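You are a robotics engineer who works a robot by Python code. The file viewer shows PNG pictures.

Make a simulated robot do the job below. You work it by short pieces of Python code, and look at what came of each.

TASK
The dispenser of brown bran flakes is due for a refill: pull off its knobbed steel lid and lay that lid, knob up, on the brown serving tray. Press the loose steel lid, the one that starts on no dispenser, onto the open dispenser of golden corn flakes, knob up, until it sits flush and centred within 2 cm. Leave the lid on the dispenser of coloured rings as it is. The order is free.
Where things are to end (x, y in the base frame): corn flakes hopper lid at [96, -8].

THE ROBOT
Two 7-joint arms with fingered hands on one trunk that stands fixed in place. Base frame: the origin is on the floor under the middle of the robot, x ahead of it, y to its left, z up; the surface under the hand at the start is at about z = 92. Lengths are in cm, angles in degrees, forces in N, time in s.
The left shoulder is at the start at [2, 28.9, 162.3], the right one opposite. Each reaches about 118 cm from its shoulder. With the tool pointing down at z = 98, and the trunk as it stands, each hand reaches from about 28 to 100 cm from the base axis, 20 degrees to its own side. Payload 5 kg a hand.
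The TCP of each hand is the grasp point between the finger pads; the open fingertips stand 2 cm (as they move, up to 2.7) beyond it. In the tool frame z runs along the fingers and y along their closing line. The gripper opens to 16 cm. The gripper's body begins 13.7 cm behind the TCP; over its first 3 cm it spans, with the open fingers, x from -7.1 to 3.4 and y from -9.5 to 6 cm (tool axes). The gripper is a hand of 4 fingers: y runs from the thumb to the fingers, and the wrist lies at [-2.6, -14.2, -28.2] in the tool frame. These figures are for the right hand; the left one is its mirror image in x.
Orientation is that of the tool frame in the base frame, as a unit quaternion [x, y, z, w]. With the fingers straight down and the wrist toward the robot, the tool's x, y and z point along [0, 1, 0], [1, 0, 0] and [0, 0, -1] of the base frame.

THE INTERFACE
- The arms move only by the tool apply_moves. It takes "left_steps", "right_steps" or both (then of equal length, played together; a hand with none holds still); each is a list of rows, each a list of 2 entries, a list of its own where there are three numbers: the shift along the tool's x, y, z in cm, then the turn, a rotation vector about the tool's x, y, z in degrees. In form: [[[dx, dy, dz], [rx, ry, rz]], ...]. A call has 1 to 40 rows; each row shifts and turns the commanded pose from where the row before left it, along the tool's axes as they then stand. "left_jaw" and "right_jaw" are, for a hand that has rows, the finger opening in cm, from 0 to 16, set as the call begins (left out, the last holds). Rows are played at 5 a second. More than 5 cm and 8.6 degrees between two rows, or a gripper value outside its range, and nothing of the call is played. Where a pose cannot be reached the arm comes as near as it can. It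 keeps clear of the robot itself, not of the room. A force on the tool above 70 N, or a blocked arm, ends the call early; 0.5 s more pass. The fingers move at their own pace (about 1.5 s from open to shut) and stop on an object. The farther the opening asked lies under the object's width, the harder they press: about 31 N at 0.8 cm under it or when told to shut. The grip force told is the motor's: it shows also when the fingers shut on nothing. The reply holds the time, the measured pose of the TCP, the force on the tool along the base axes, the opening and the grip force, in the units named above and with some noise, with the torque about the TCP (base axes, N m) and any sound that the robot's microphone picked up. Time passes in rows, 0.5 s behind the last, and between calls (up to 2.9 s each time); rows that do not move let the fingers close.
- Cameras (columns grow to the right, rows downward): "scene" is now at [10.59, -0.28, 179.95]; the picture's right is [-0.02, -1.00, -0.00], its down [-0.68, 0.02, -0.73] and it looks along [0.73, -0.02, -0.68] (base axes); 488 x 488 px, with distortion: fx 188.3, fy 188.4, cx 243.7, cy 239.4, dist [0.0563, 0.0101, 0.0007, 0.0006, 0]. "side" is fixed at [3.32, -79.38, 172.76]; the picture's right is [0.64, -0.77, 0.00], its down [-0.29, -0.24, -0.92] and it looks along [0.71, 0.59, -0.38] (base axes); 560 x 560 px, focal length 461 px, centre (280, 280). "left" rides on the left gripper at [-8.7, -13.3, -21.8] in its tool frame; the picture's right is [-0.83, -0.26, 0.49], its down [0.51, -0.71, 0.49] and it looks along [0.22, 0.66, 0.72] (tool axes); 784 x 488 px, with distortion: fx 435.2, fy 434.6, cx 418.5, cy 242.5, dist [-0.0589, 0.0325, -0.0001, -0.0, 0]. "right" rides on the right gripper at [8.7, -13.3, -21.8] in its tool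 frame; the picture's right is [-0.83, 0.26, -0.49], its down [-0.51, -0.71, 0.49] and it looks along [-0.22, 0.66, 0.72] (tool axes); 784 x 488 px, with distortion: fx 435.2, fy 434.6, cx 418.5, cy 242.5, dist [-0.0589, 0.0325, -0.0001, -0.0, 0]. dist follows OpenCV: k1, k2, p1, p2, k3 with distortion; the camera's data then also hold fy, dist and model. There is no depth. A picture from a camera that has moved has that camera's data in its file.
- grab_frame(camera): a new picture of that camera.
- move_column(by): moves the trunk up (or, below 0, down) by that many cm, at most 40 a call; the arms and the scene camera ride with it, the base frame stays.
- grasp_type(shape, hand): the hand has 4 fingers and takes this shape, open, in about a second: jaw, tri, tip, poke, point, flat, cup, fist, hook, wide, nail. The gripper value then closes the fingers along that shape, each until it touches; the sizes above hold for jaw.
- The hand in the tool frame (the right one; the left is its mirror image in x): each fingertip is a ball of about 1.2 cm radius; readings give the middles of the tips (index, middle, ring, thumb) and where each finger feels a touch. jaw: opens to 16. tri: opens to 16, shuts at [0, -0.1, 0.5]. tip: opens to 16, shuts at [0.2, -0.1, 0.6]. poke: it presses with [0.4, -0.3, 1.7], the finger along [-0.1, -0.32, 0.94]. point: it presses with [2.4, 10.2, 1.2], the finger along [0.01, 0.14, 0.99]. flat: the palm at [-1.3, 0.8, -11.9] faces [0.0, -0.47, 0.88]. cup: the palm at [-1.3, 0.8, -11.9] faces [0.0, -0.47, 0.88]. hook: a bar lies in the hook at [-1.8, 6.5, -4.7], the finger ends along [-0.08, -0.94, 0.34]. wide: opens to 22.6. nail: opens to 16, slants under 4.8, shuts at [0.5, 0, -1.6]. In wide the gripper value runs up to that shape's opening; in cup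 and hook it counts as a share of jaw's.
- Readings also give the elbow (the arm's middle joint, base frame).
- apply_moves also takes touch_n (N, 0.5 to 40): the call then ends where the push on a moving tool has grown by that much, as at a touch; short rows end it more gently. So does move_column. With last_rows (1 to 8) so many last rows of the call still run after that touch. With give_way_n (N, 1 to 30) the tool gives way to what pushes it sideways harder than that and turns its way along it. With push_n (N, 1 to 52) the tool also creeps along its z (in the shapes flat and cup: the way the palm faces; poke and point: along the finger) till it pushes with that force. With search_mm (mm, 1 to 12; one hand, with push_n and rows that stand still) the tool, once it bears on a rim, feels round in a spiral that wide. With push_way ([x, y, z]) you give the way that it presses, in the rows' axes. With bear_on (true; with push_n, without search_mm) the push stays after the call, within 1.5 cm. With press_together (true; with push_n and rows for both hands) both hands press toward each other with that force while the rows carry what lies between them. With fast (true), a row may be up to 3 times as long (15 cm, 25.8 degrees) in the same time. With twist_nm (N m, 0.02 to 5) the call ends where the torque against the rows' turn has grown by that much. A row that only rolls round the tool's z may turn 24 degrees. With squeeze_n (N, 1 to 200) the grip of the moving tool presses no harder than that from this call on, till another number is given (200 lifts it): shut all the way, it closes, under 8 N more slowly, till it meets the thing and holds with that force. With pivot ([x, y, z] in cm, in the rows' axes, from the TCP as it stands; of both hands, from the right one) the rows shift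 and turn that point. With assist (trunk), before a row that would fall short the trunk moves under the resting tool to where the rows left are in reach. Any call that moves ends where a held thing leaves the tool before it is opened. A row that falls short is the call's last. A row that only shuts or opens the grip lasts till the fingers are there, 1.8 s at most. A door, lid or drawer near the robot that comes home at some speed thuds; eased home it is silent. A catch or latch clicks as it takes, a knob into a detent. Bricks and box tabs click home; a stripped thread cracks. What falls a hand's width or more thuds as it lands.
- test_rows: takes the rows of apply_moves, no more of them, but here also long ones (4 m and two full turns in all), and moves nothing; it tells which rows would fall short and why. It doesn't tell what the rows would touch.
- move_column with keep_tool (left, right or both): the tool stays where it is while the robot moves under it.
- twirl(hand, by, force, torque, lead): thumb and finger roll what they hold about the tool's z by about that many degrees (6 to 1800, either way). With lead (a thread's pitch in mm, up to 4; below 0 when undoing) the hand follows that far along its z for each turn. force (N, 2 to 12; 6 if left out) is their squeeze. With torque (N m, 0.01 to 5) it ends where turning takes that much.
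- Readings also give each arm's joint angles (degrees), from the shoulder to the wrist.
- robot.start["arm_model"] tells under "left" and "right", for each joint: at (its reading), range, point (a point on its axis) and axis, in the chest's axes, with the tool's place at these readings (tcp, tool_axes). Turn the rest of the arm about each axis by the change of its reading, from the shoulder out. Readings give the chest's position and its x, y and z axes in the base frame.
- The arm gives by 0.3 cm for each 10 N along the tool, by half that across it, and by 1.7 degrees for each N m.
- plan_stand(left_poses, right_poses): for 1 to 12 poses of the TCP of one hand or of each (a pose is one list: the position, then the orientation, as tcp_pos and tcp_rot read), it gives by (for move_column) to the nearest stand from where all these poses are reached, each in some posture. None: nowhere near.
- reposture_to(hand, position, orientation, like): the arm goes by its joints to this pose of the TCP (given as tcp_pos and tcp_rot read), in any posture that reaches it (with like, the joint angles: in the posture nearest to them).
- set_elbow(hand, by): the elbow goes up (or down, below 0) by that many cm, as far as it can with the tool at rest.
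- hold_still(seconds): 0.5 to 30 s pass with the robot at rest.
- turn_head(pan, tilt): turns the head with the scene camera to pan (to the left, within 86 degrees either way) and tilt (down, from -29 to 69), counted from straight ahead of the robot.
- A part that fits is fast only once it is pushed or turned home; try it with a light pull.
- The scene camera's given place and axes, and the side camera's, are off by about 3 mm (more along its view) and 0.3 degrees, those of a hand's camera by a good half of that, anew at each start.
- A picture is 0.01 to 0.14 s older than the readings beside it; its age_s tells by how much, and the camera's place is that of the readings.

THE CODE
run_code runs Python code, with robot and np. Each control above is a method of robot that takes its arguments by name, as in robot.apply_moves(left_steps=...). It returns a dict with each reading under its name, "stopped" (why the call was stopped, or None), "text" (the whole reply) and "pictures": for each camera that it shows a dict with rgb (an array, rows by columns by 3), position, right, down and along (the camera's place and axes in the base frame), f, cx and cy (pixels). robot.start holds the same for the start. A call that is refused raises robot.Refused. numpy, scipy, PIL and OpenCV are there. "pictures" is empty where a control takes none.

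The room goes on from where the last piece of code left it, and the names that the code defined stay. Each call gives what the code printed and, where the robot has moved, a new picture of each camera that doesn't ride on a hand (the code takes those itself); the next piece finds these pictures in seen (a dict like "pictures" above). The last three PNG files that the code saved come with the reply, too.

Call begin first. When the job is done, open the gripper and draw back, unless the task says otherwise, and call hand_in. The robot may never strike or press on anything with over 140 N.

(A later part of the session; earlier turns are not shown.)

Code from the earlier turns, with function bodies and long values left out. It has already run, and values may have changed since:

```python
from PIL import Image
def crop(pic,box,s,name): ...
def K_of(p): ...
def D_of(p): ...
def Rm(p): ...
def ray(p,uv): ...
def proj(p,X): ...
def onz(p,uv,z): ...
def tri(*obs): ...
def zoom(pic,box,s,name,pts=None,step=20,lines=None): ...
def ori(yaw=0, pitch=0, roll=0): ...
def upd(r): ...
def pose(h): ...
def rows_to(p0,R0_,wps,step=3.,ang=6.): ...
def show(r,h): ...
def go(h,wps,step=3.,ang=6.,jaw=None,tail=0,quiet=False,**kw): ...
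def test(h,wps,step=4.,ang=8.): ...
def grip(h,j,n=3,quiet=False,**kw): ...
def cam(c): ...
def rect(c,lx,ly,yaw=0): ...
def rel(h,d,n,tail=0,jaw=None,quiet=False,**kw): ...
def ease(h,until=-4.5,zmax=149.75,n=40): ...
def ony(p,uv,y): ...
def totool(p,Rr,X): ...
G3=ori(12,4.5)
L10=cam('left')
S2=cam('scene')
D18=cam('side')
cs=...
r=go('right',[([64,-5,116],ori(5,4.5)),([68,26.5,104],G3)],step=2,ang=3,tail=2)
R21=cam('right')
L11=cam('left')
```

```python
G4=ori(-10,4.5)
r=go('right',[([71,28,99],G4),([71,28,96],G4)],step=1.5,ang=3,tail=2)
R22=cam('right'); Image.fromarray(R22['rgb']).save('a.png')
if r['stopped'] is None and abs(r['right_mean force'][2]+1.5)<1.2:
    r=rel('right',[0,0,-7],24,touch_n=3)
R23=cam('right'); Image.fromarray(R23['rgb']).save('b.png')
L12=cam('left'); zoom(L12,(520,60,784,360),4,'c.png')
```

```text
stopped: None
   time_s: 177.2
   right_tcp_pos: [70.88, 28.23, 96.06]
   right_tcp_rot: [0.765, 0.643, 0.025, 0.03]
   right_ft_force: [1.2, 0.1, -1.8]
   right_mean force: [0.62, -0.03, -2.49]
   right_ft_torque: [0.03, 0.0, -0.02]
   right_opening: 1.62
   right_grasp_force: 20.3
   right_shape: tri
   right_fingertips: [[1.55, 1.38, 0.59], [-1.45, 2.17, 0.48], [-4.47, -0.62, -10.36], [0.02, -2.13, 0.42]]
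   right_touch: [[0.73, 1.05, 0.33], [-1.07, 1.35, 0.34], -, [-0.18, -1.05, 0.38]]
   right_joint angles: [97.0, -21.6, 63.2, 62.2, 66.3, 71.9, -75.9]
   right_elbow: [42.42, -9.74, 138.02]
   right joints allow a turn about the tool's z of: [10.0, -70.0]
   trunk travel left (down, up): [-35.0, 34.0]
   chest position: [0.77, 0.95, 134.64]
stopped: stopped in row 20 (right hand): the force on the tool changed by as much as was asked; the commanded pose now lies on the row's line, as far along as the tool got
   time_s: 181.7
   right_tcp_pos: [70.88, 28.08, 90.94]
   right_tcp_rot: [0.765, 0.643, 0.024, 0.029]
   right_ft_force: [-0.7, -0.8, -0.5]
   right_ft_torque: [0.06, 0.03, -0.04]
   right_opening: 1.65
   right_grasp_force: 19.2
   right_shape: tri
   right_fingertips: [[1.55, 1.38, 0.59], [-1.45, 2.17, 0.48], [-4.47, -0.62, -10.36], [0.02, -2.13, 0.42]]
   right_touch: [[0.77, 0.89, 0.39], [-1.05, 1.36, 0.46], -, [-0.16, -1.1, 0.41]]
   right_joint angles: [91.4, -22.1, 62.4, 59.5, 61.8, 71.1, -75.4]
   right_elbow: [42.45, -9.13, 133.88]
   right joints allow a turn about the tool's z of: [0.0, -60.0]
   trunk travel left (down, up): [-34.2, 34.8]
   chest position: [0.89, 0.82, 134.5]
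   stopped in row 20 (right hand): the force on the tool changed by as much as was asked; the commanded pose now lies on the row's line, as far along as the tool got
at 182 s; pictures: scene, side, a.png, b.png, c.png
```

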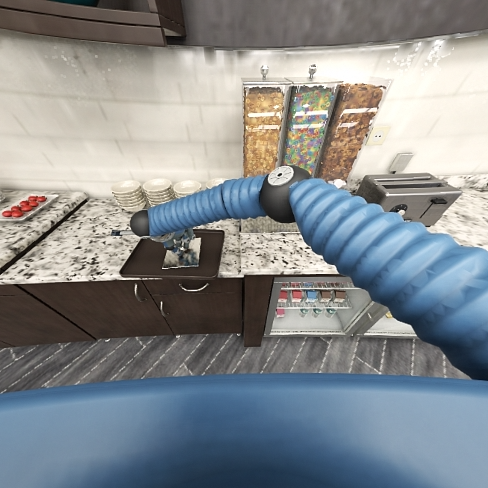

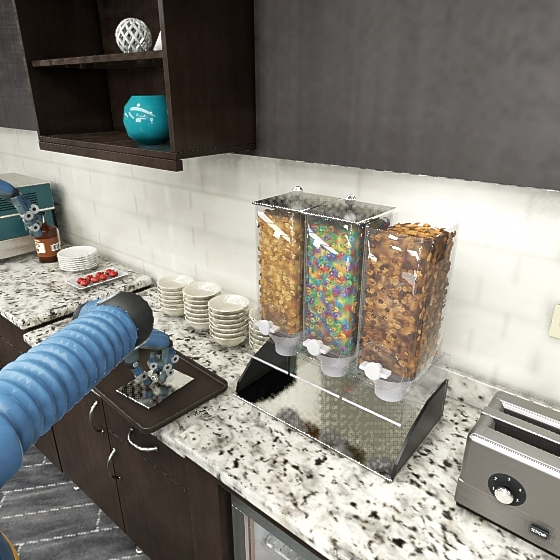

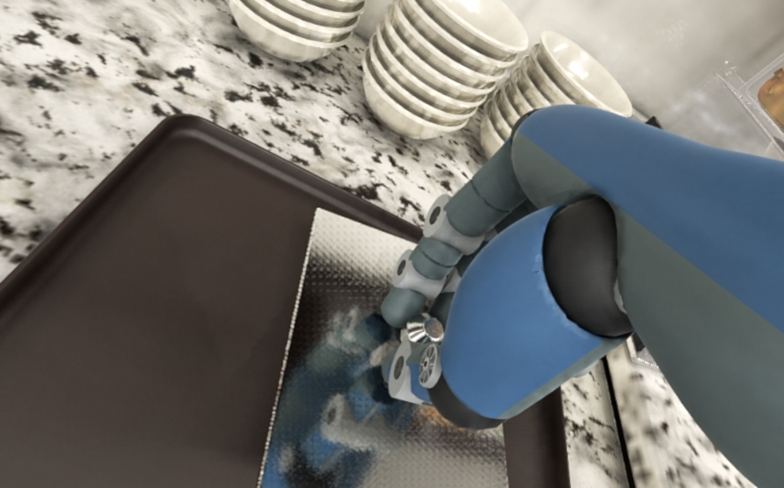

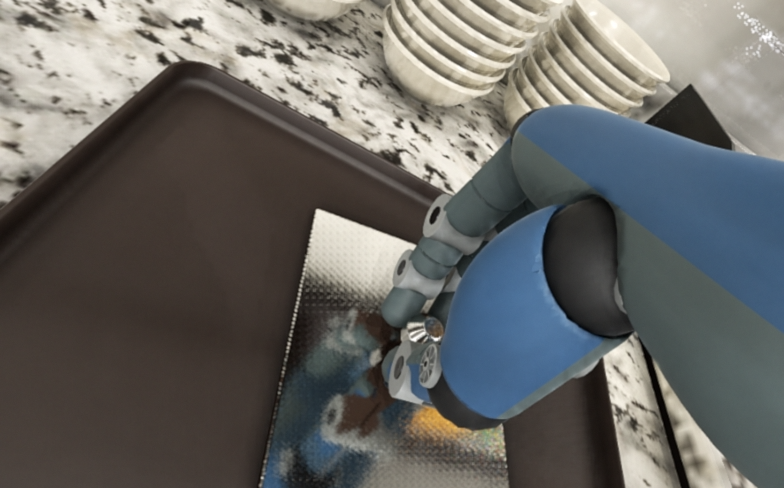

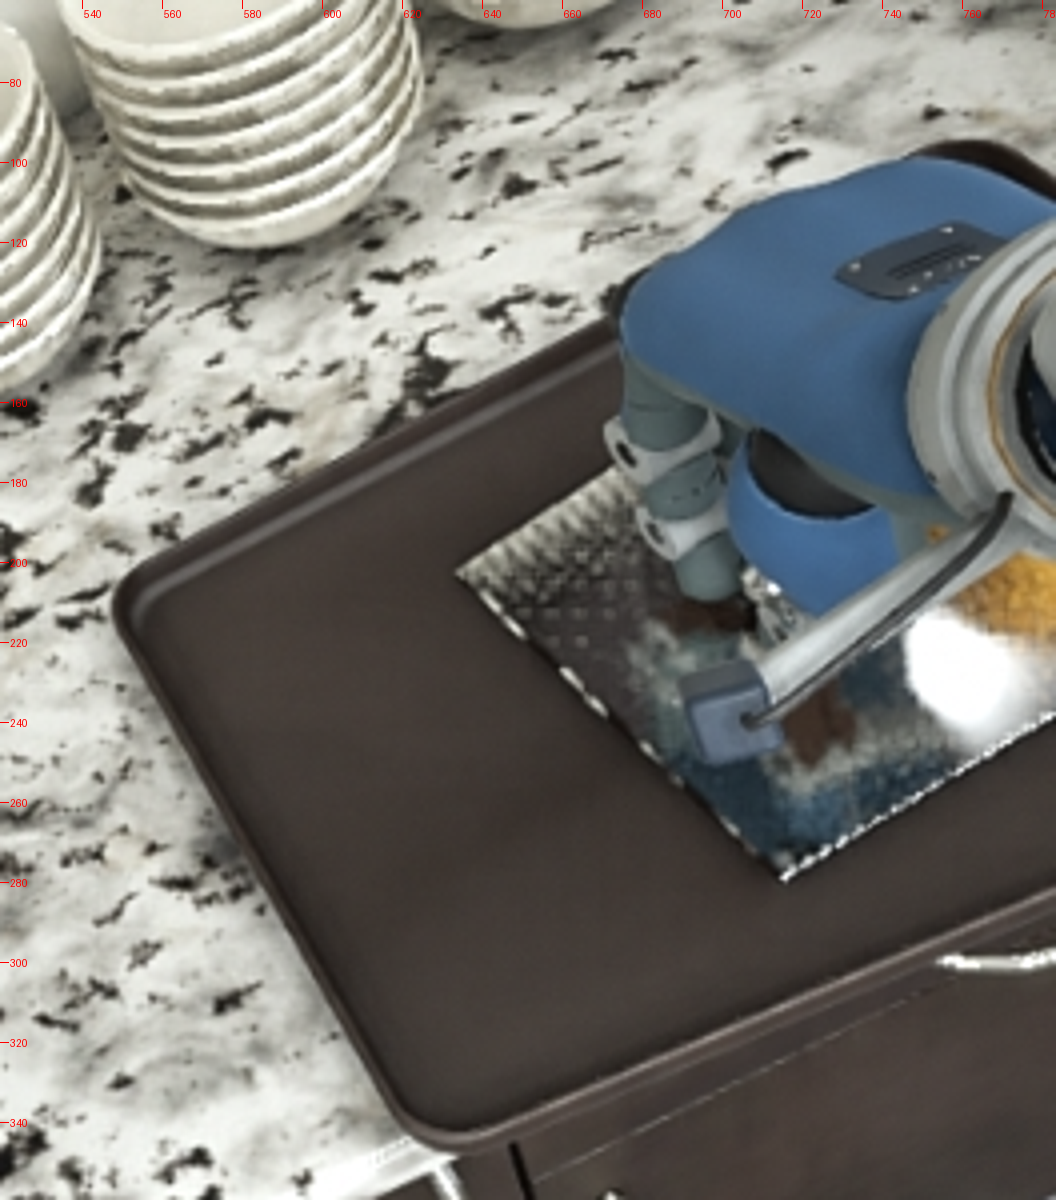

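```python
r=rel('right',[0,0,-0.15],1,tail=3,quiet=True); print(r['right_tcp_pos'],r['right_mean force'],r['right_touch'])
if r['right_mean force'][2]<0.2:
    r=rel('right',[0,0,-0.15],1,tail=3,quiet=True); print(r['right_tcp_pos'],r['right_mean force'],r['right_touch'])
r=grip('right',5,n=7)
r=rel('right',[0,0,8],8,tail=1)
R24=cam('right'); Image.fromarray(R24['rgb']).save('a.png')
L13=cam('left'); zoom(L13,(520,60,784,360),4,'c.png')
```

```text
[70.86, 28.06, 90.93] [0.62, 0.33, 2.12] [[0.66, 0.93, 0.46], [-1.07, 1.44, 0.38], None, [-0.2, -1.09, 0.34]]
stopped: None
   time_s: 185.5
   right_tcp_pos: [70.86, 28.03, 90.96]
   right_tcp_rot: [0.764, 0.644, 0.024, 0.029]
   right_ft_force: [0.0, 0.0, -0.2]
   right_mean force: [0.11, 0.13, 0.03]
   right_ft_torque: [0.03, 0.02, -0.03]
   right_opening: 5.19
   right_grasp_force: 0.1
   right_shape: tri
   right_fingertips: [[1.7, 3.78, 0.56], [-1.49, 3.72, 0.53], [-4.47, -1.06, -8.76], [0.01, -3.84, 0.36]]
   right_touch: [-, -, -, [0.58, -4.33, 2.14]]
   right_joint angles: [91.4, -22.1, 62.3, 59.7, 61.7, 71.1, -75.2]
   right_elbow: [42.19, -9.07, 134.19]
   right joints allow a turn about the tool's z of: [0.0, -60.0]
   trunk travel left (down, up): [-34.7, 34.3]
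   chest position: [0.89, 0.81, 134.5]
stopped: None
   time_s: 187.8
   right_tcp_pos: [70.93, 28.13, 98.53]
   right_tcp_rot: [0.764, 0.644, 0.024, 0.029]
   right_ft_force: [-0.8, 0.0, 0.3]
   right_ft_torque: [-0.01, -0.01, 0.02]
   right_opening: 5.19
   right_grasp_force: 0.0
   right_shape: tri
   right_fingertips: [[1.7, 3.78, 0.56], [-1.49, 3.72, 0.53], [-4.47, -1.06, -8.76], [0.01, -3.84, 0.36]]
   right_joint angles: [98.1, -20.3, 66.6, 63.2, 65.8, 74.3, -77.6]
   right_elbow: [42.68, -10.32, 139.12]
   right joints allow a turn about the tool's z of: [10.0, -70.0]
   trunk travel left (down, up): [-34.7, 34.3]
   chest position: [0.9, 0.81, 134.49]
at 188 s; pictures: scene, side, a.png, c.png
```

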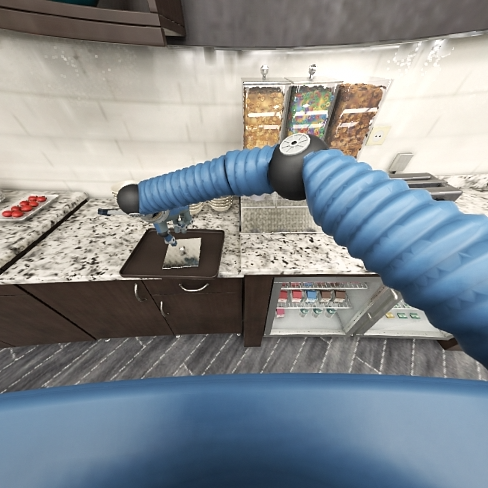

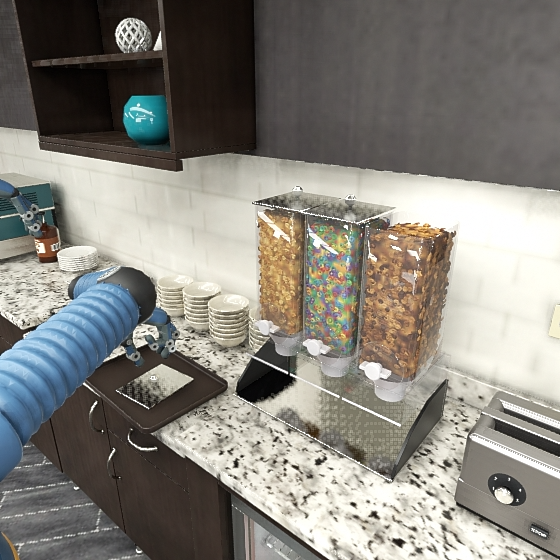

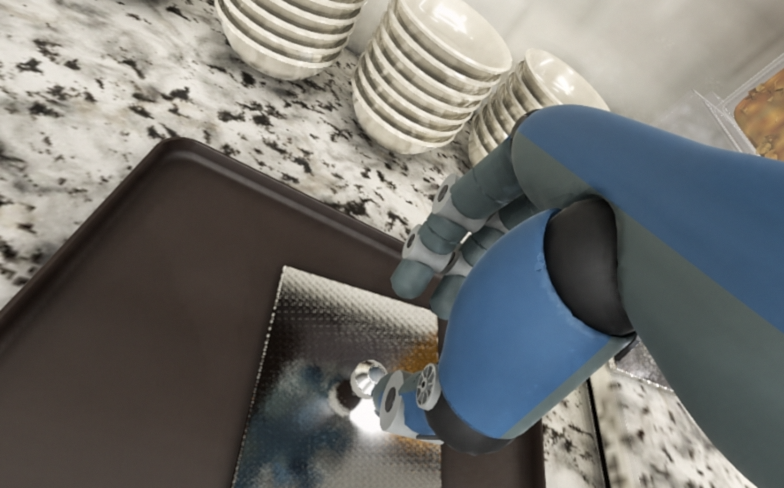

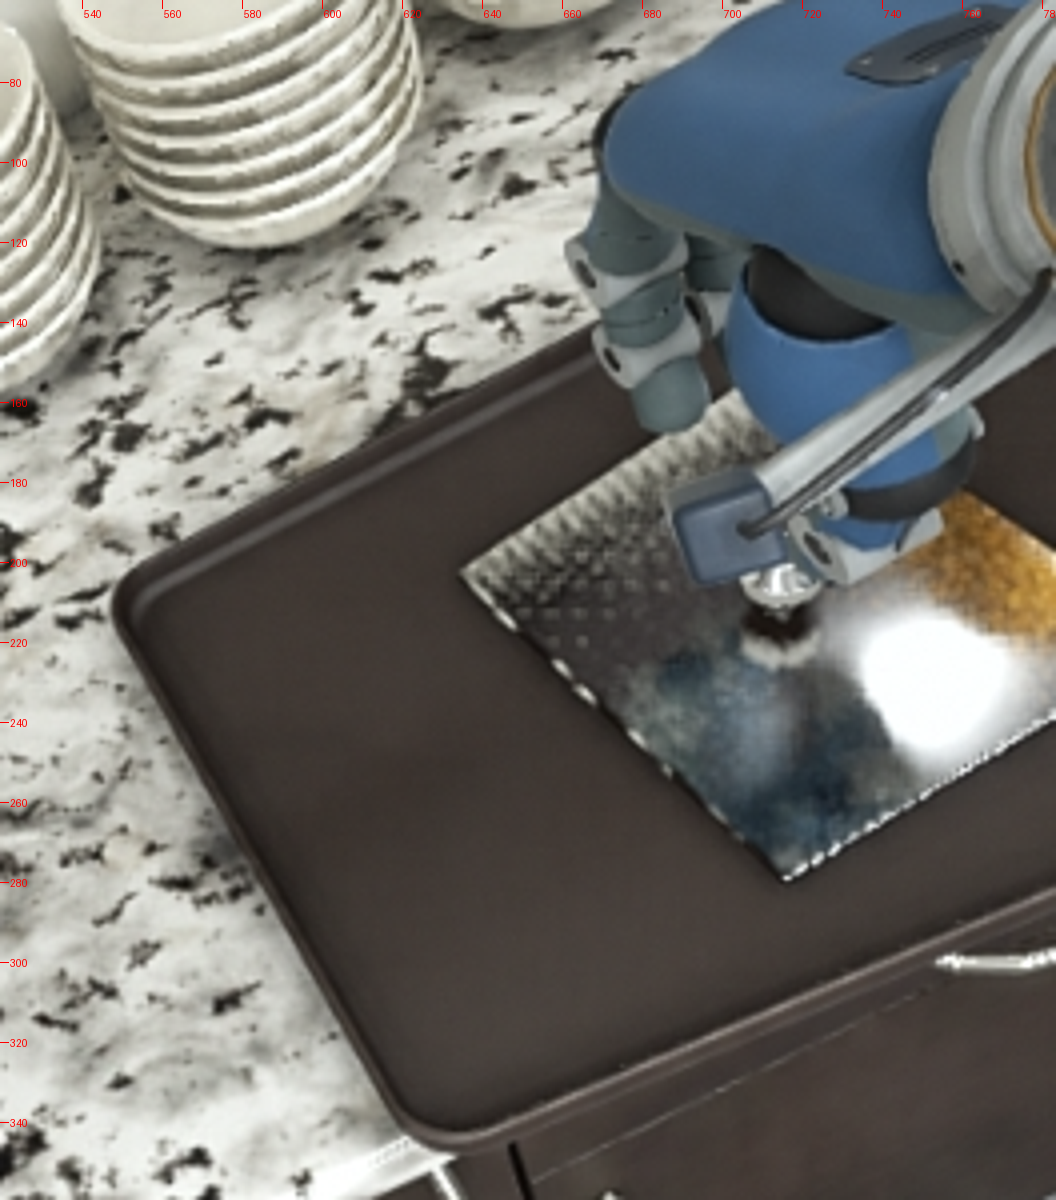

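```python
wps=[([66,24,112],ori(5,4.5)),([60,-5,120],ori(5,4.5)),([56,-38,122],ori(0,4.5))]
test('right',wps)
r=go('right',wps,step=3.5,ang=5,tail=1)
r=grip('right',16,n=8,quiet=True); print(r['right_opening'])
S3=cam('scene'); D19=cam('side')
zoom(S3,(225,50,405,130),8,'a.png',step=10)
zoom(D19,(240,170,470,250),6,'b.png',step=10)
zoom(D19,(60,320,250,450),6,'c.png',step=10)
```

```text
every row is in reach
right fingertips at the last pose, as now bent (base frame): [[59.6, -36.5, 121.8], [59.6, -39.6, 121.8], [54.0, -42.6, 130.7], [52.0, -38.1, 121.4]]
stopped: None
   time_s: 194.1
   right_tcp_pos: [56.03, -38.05, 122.31]
   right_tcp_rot: [0.708, 0.705, 0.028, 0.027]
   right_ft_force: [-0.3, 0.3, 0.7]
   right_ft_torque: [0.02, 0.0, 0.02]
   right_opening: 5.19
   right_grasp_force: 0.1
   right_shape: tri
   right_fingertips: [[1.7, 3.78, 0.56], [-1.49, 3.72, 0.53], [-4.51, -1.09, -8.56], [0.01, -3.84, 0.36]]
   right_joint angles: [129.3, 77.8, 70.5, 131.9, 74.7, 74.2, -123.4]
   right_elbow: [12.8, -71.86, 142.15]
   right joints allow a turn about the tool's z of: [320.0, -30.0]
   trunk travel left (down, up): [-34.7, 34.3]
   chest position: [0.62, 0.16, 134.85]
15.19
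at 201 s; pictures: scene, side, a.png, b.png, c.png
```

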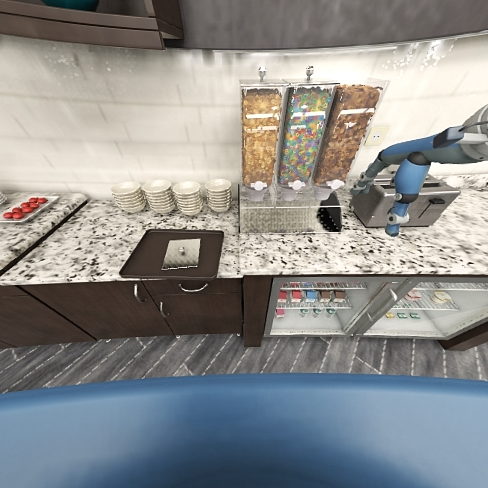

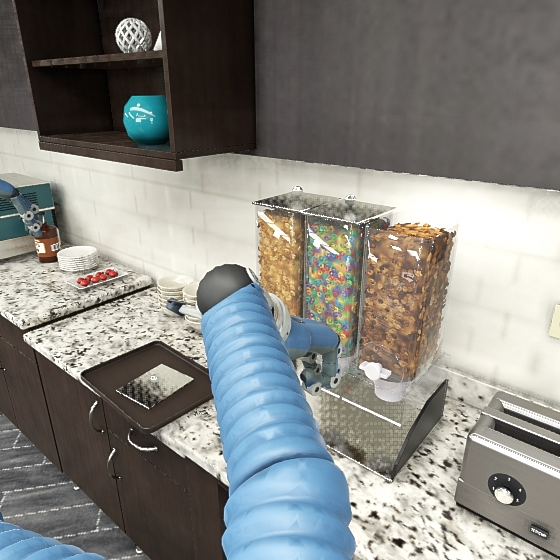

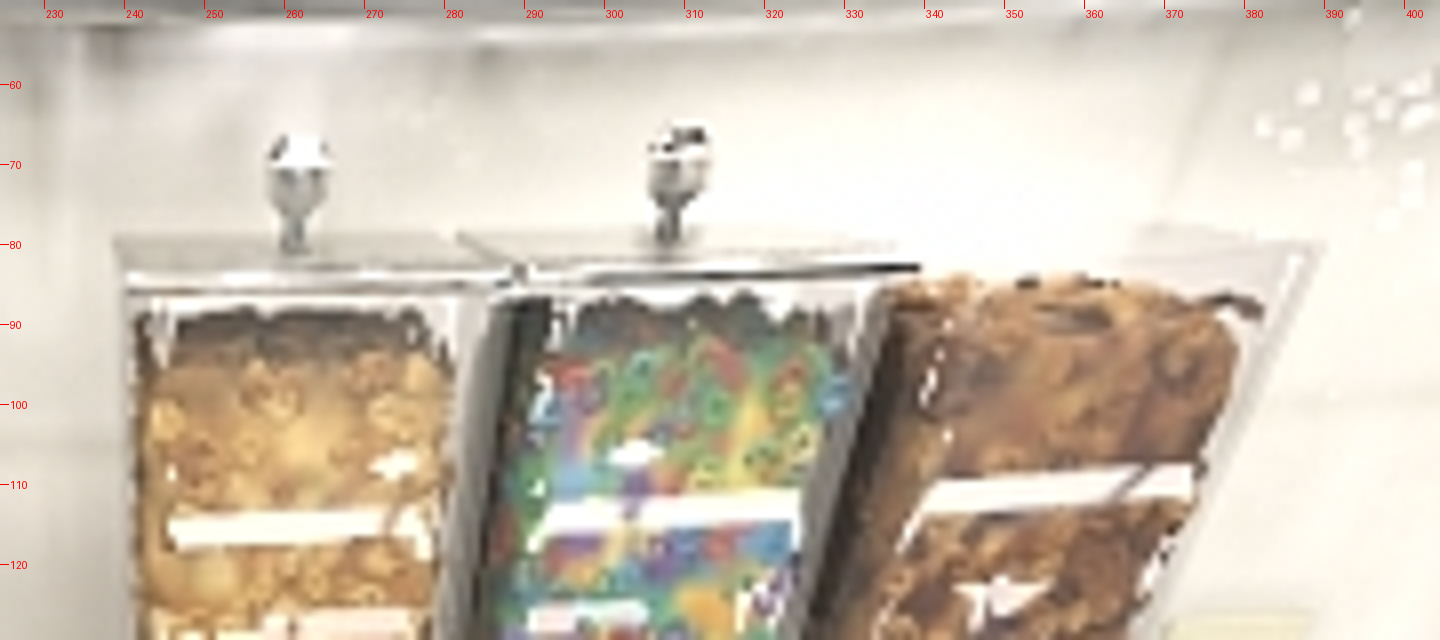

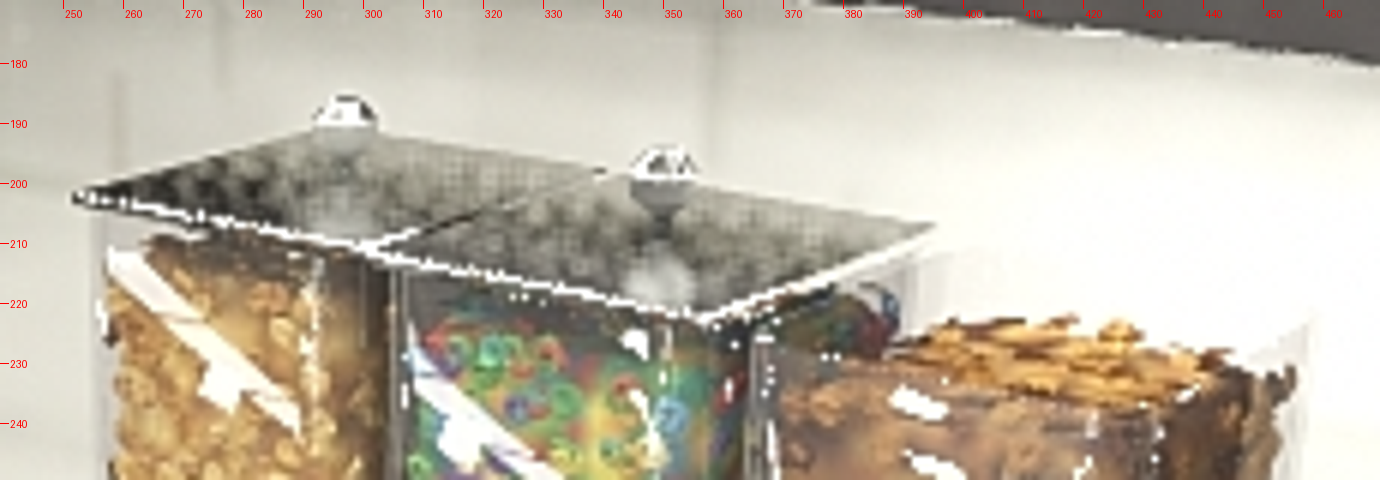

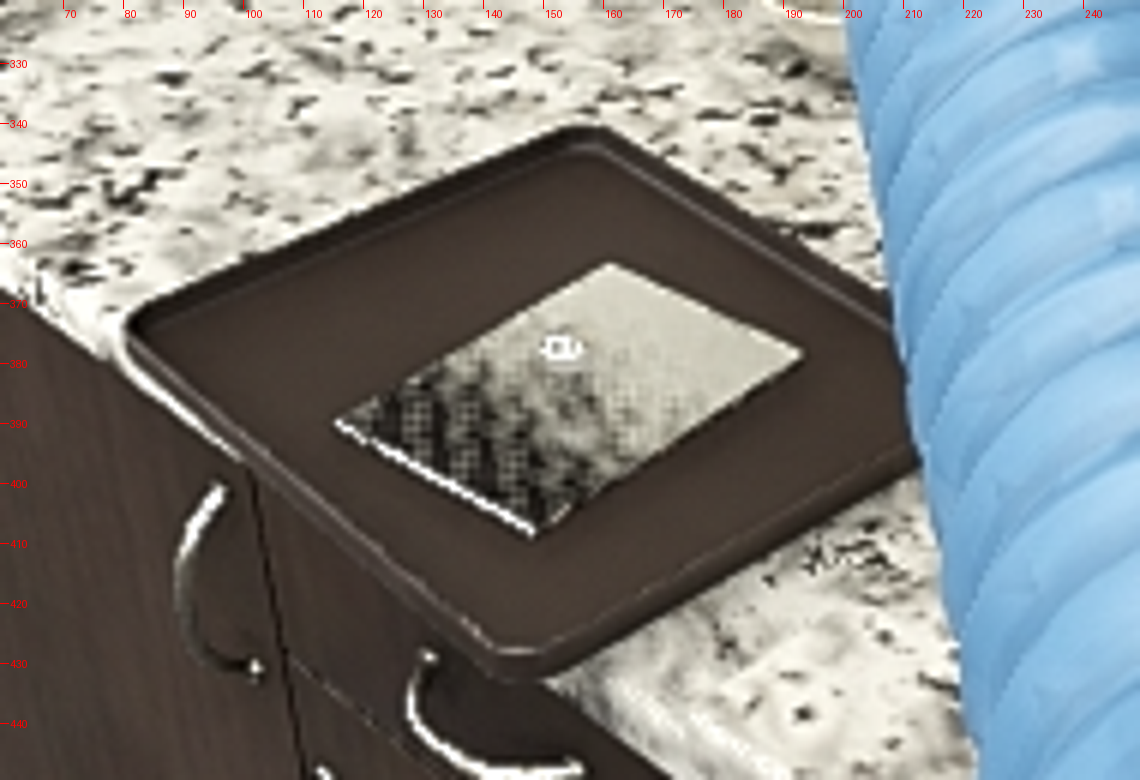

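Request:
hand_in()

```text
Handed in.
```

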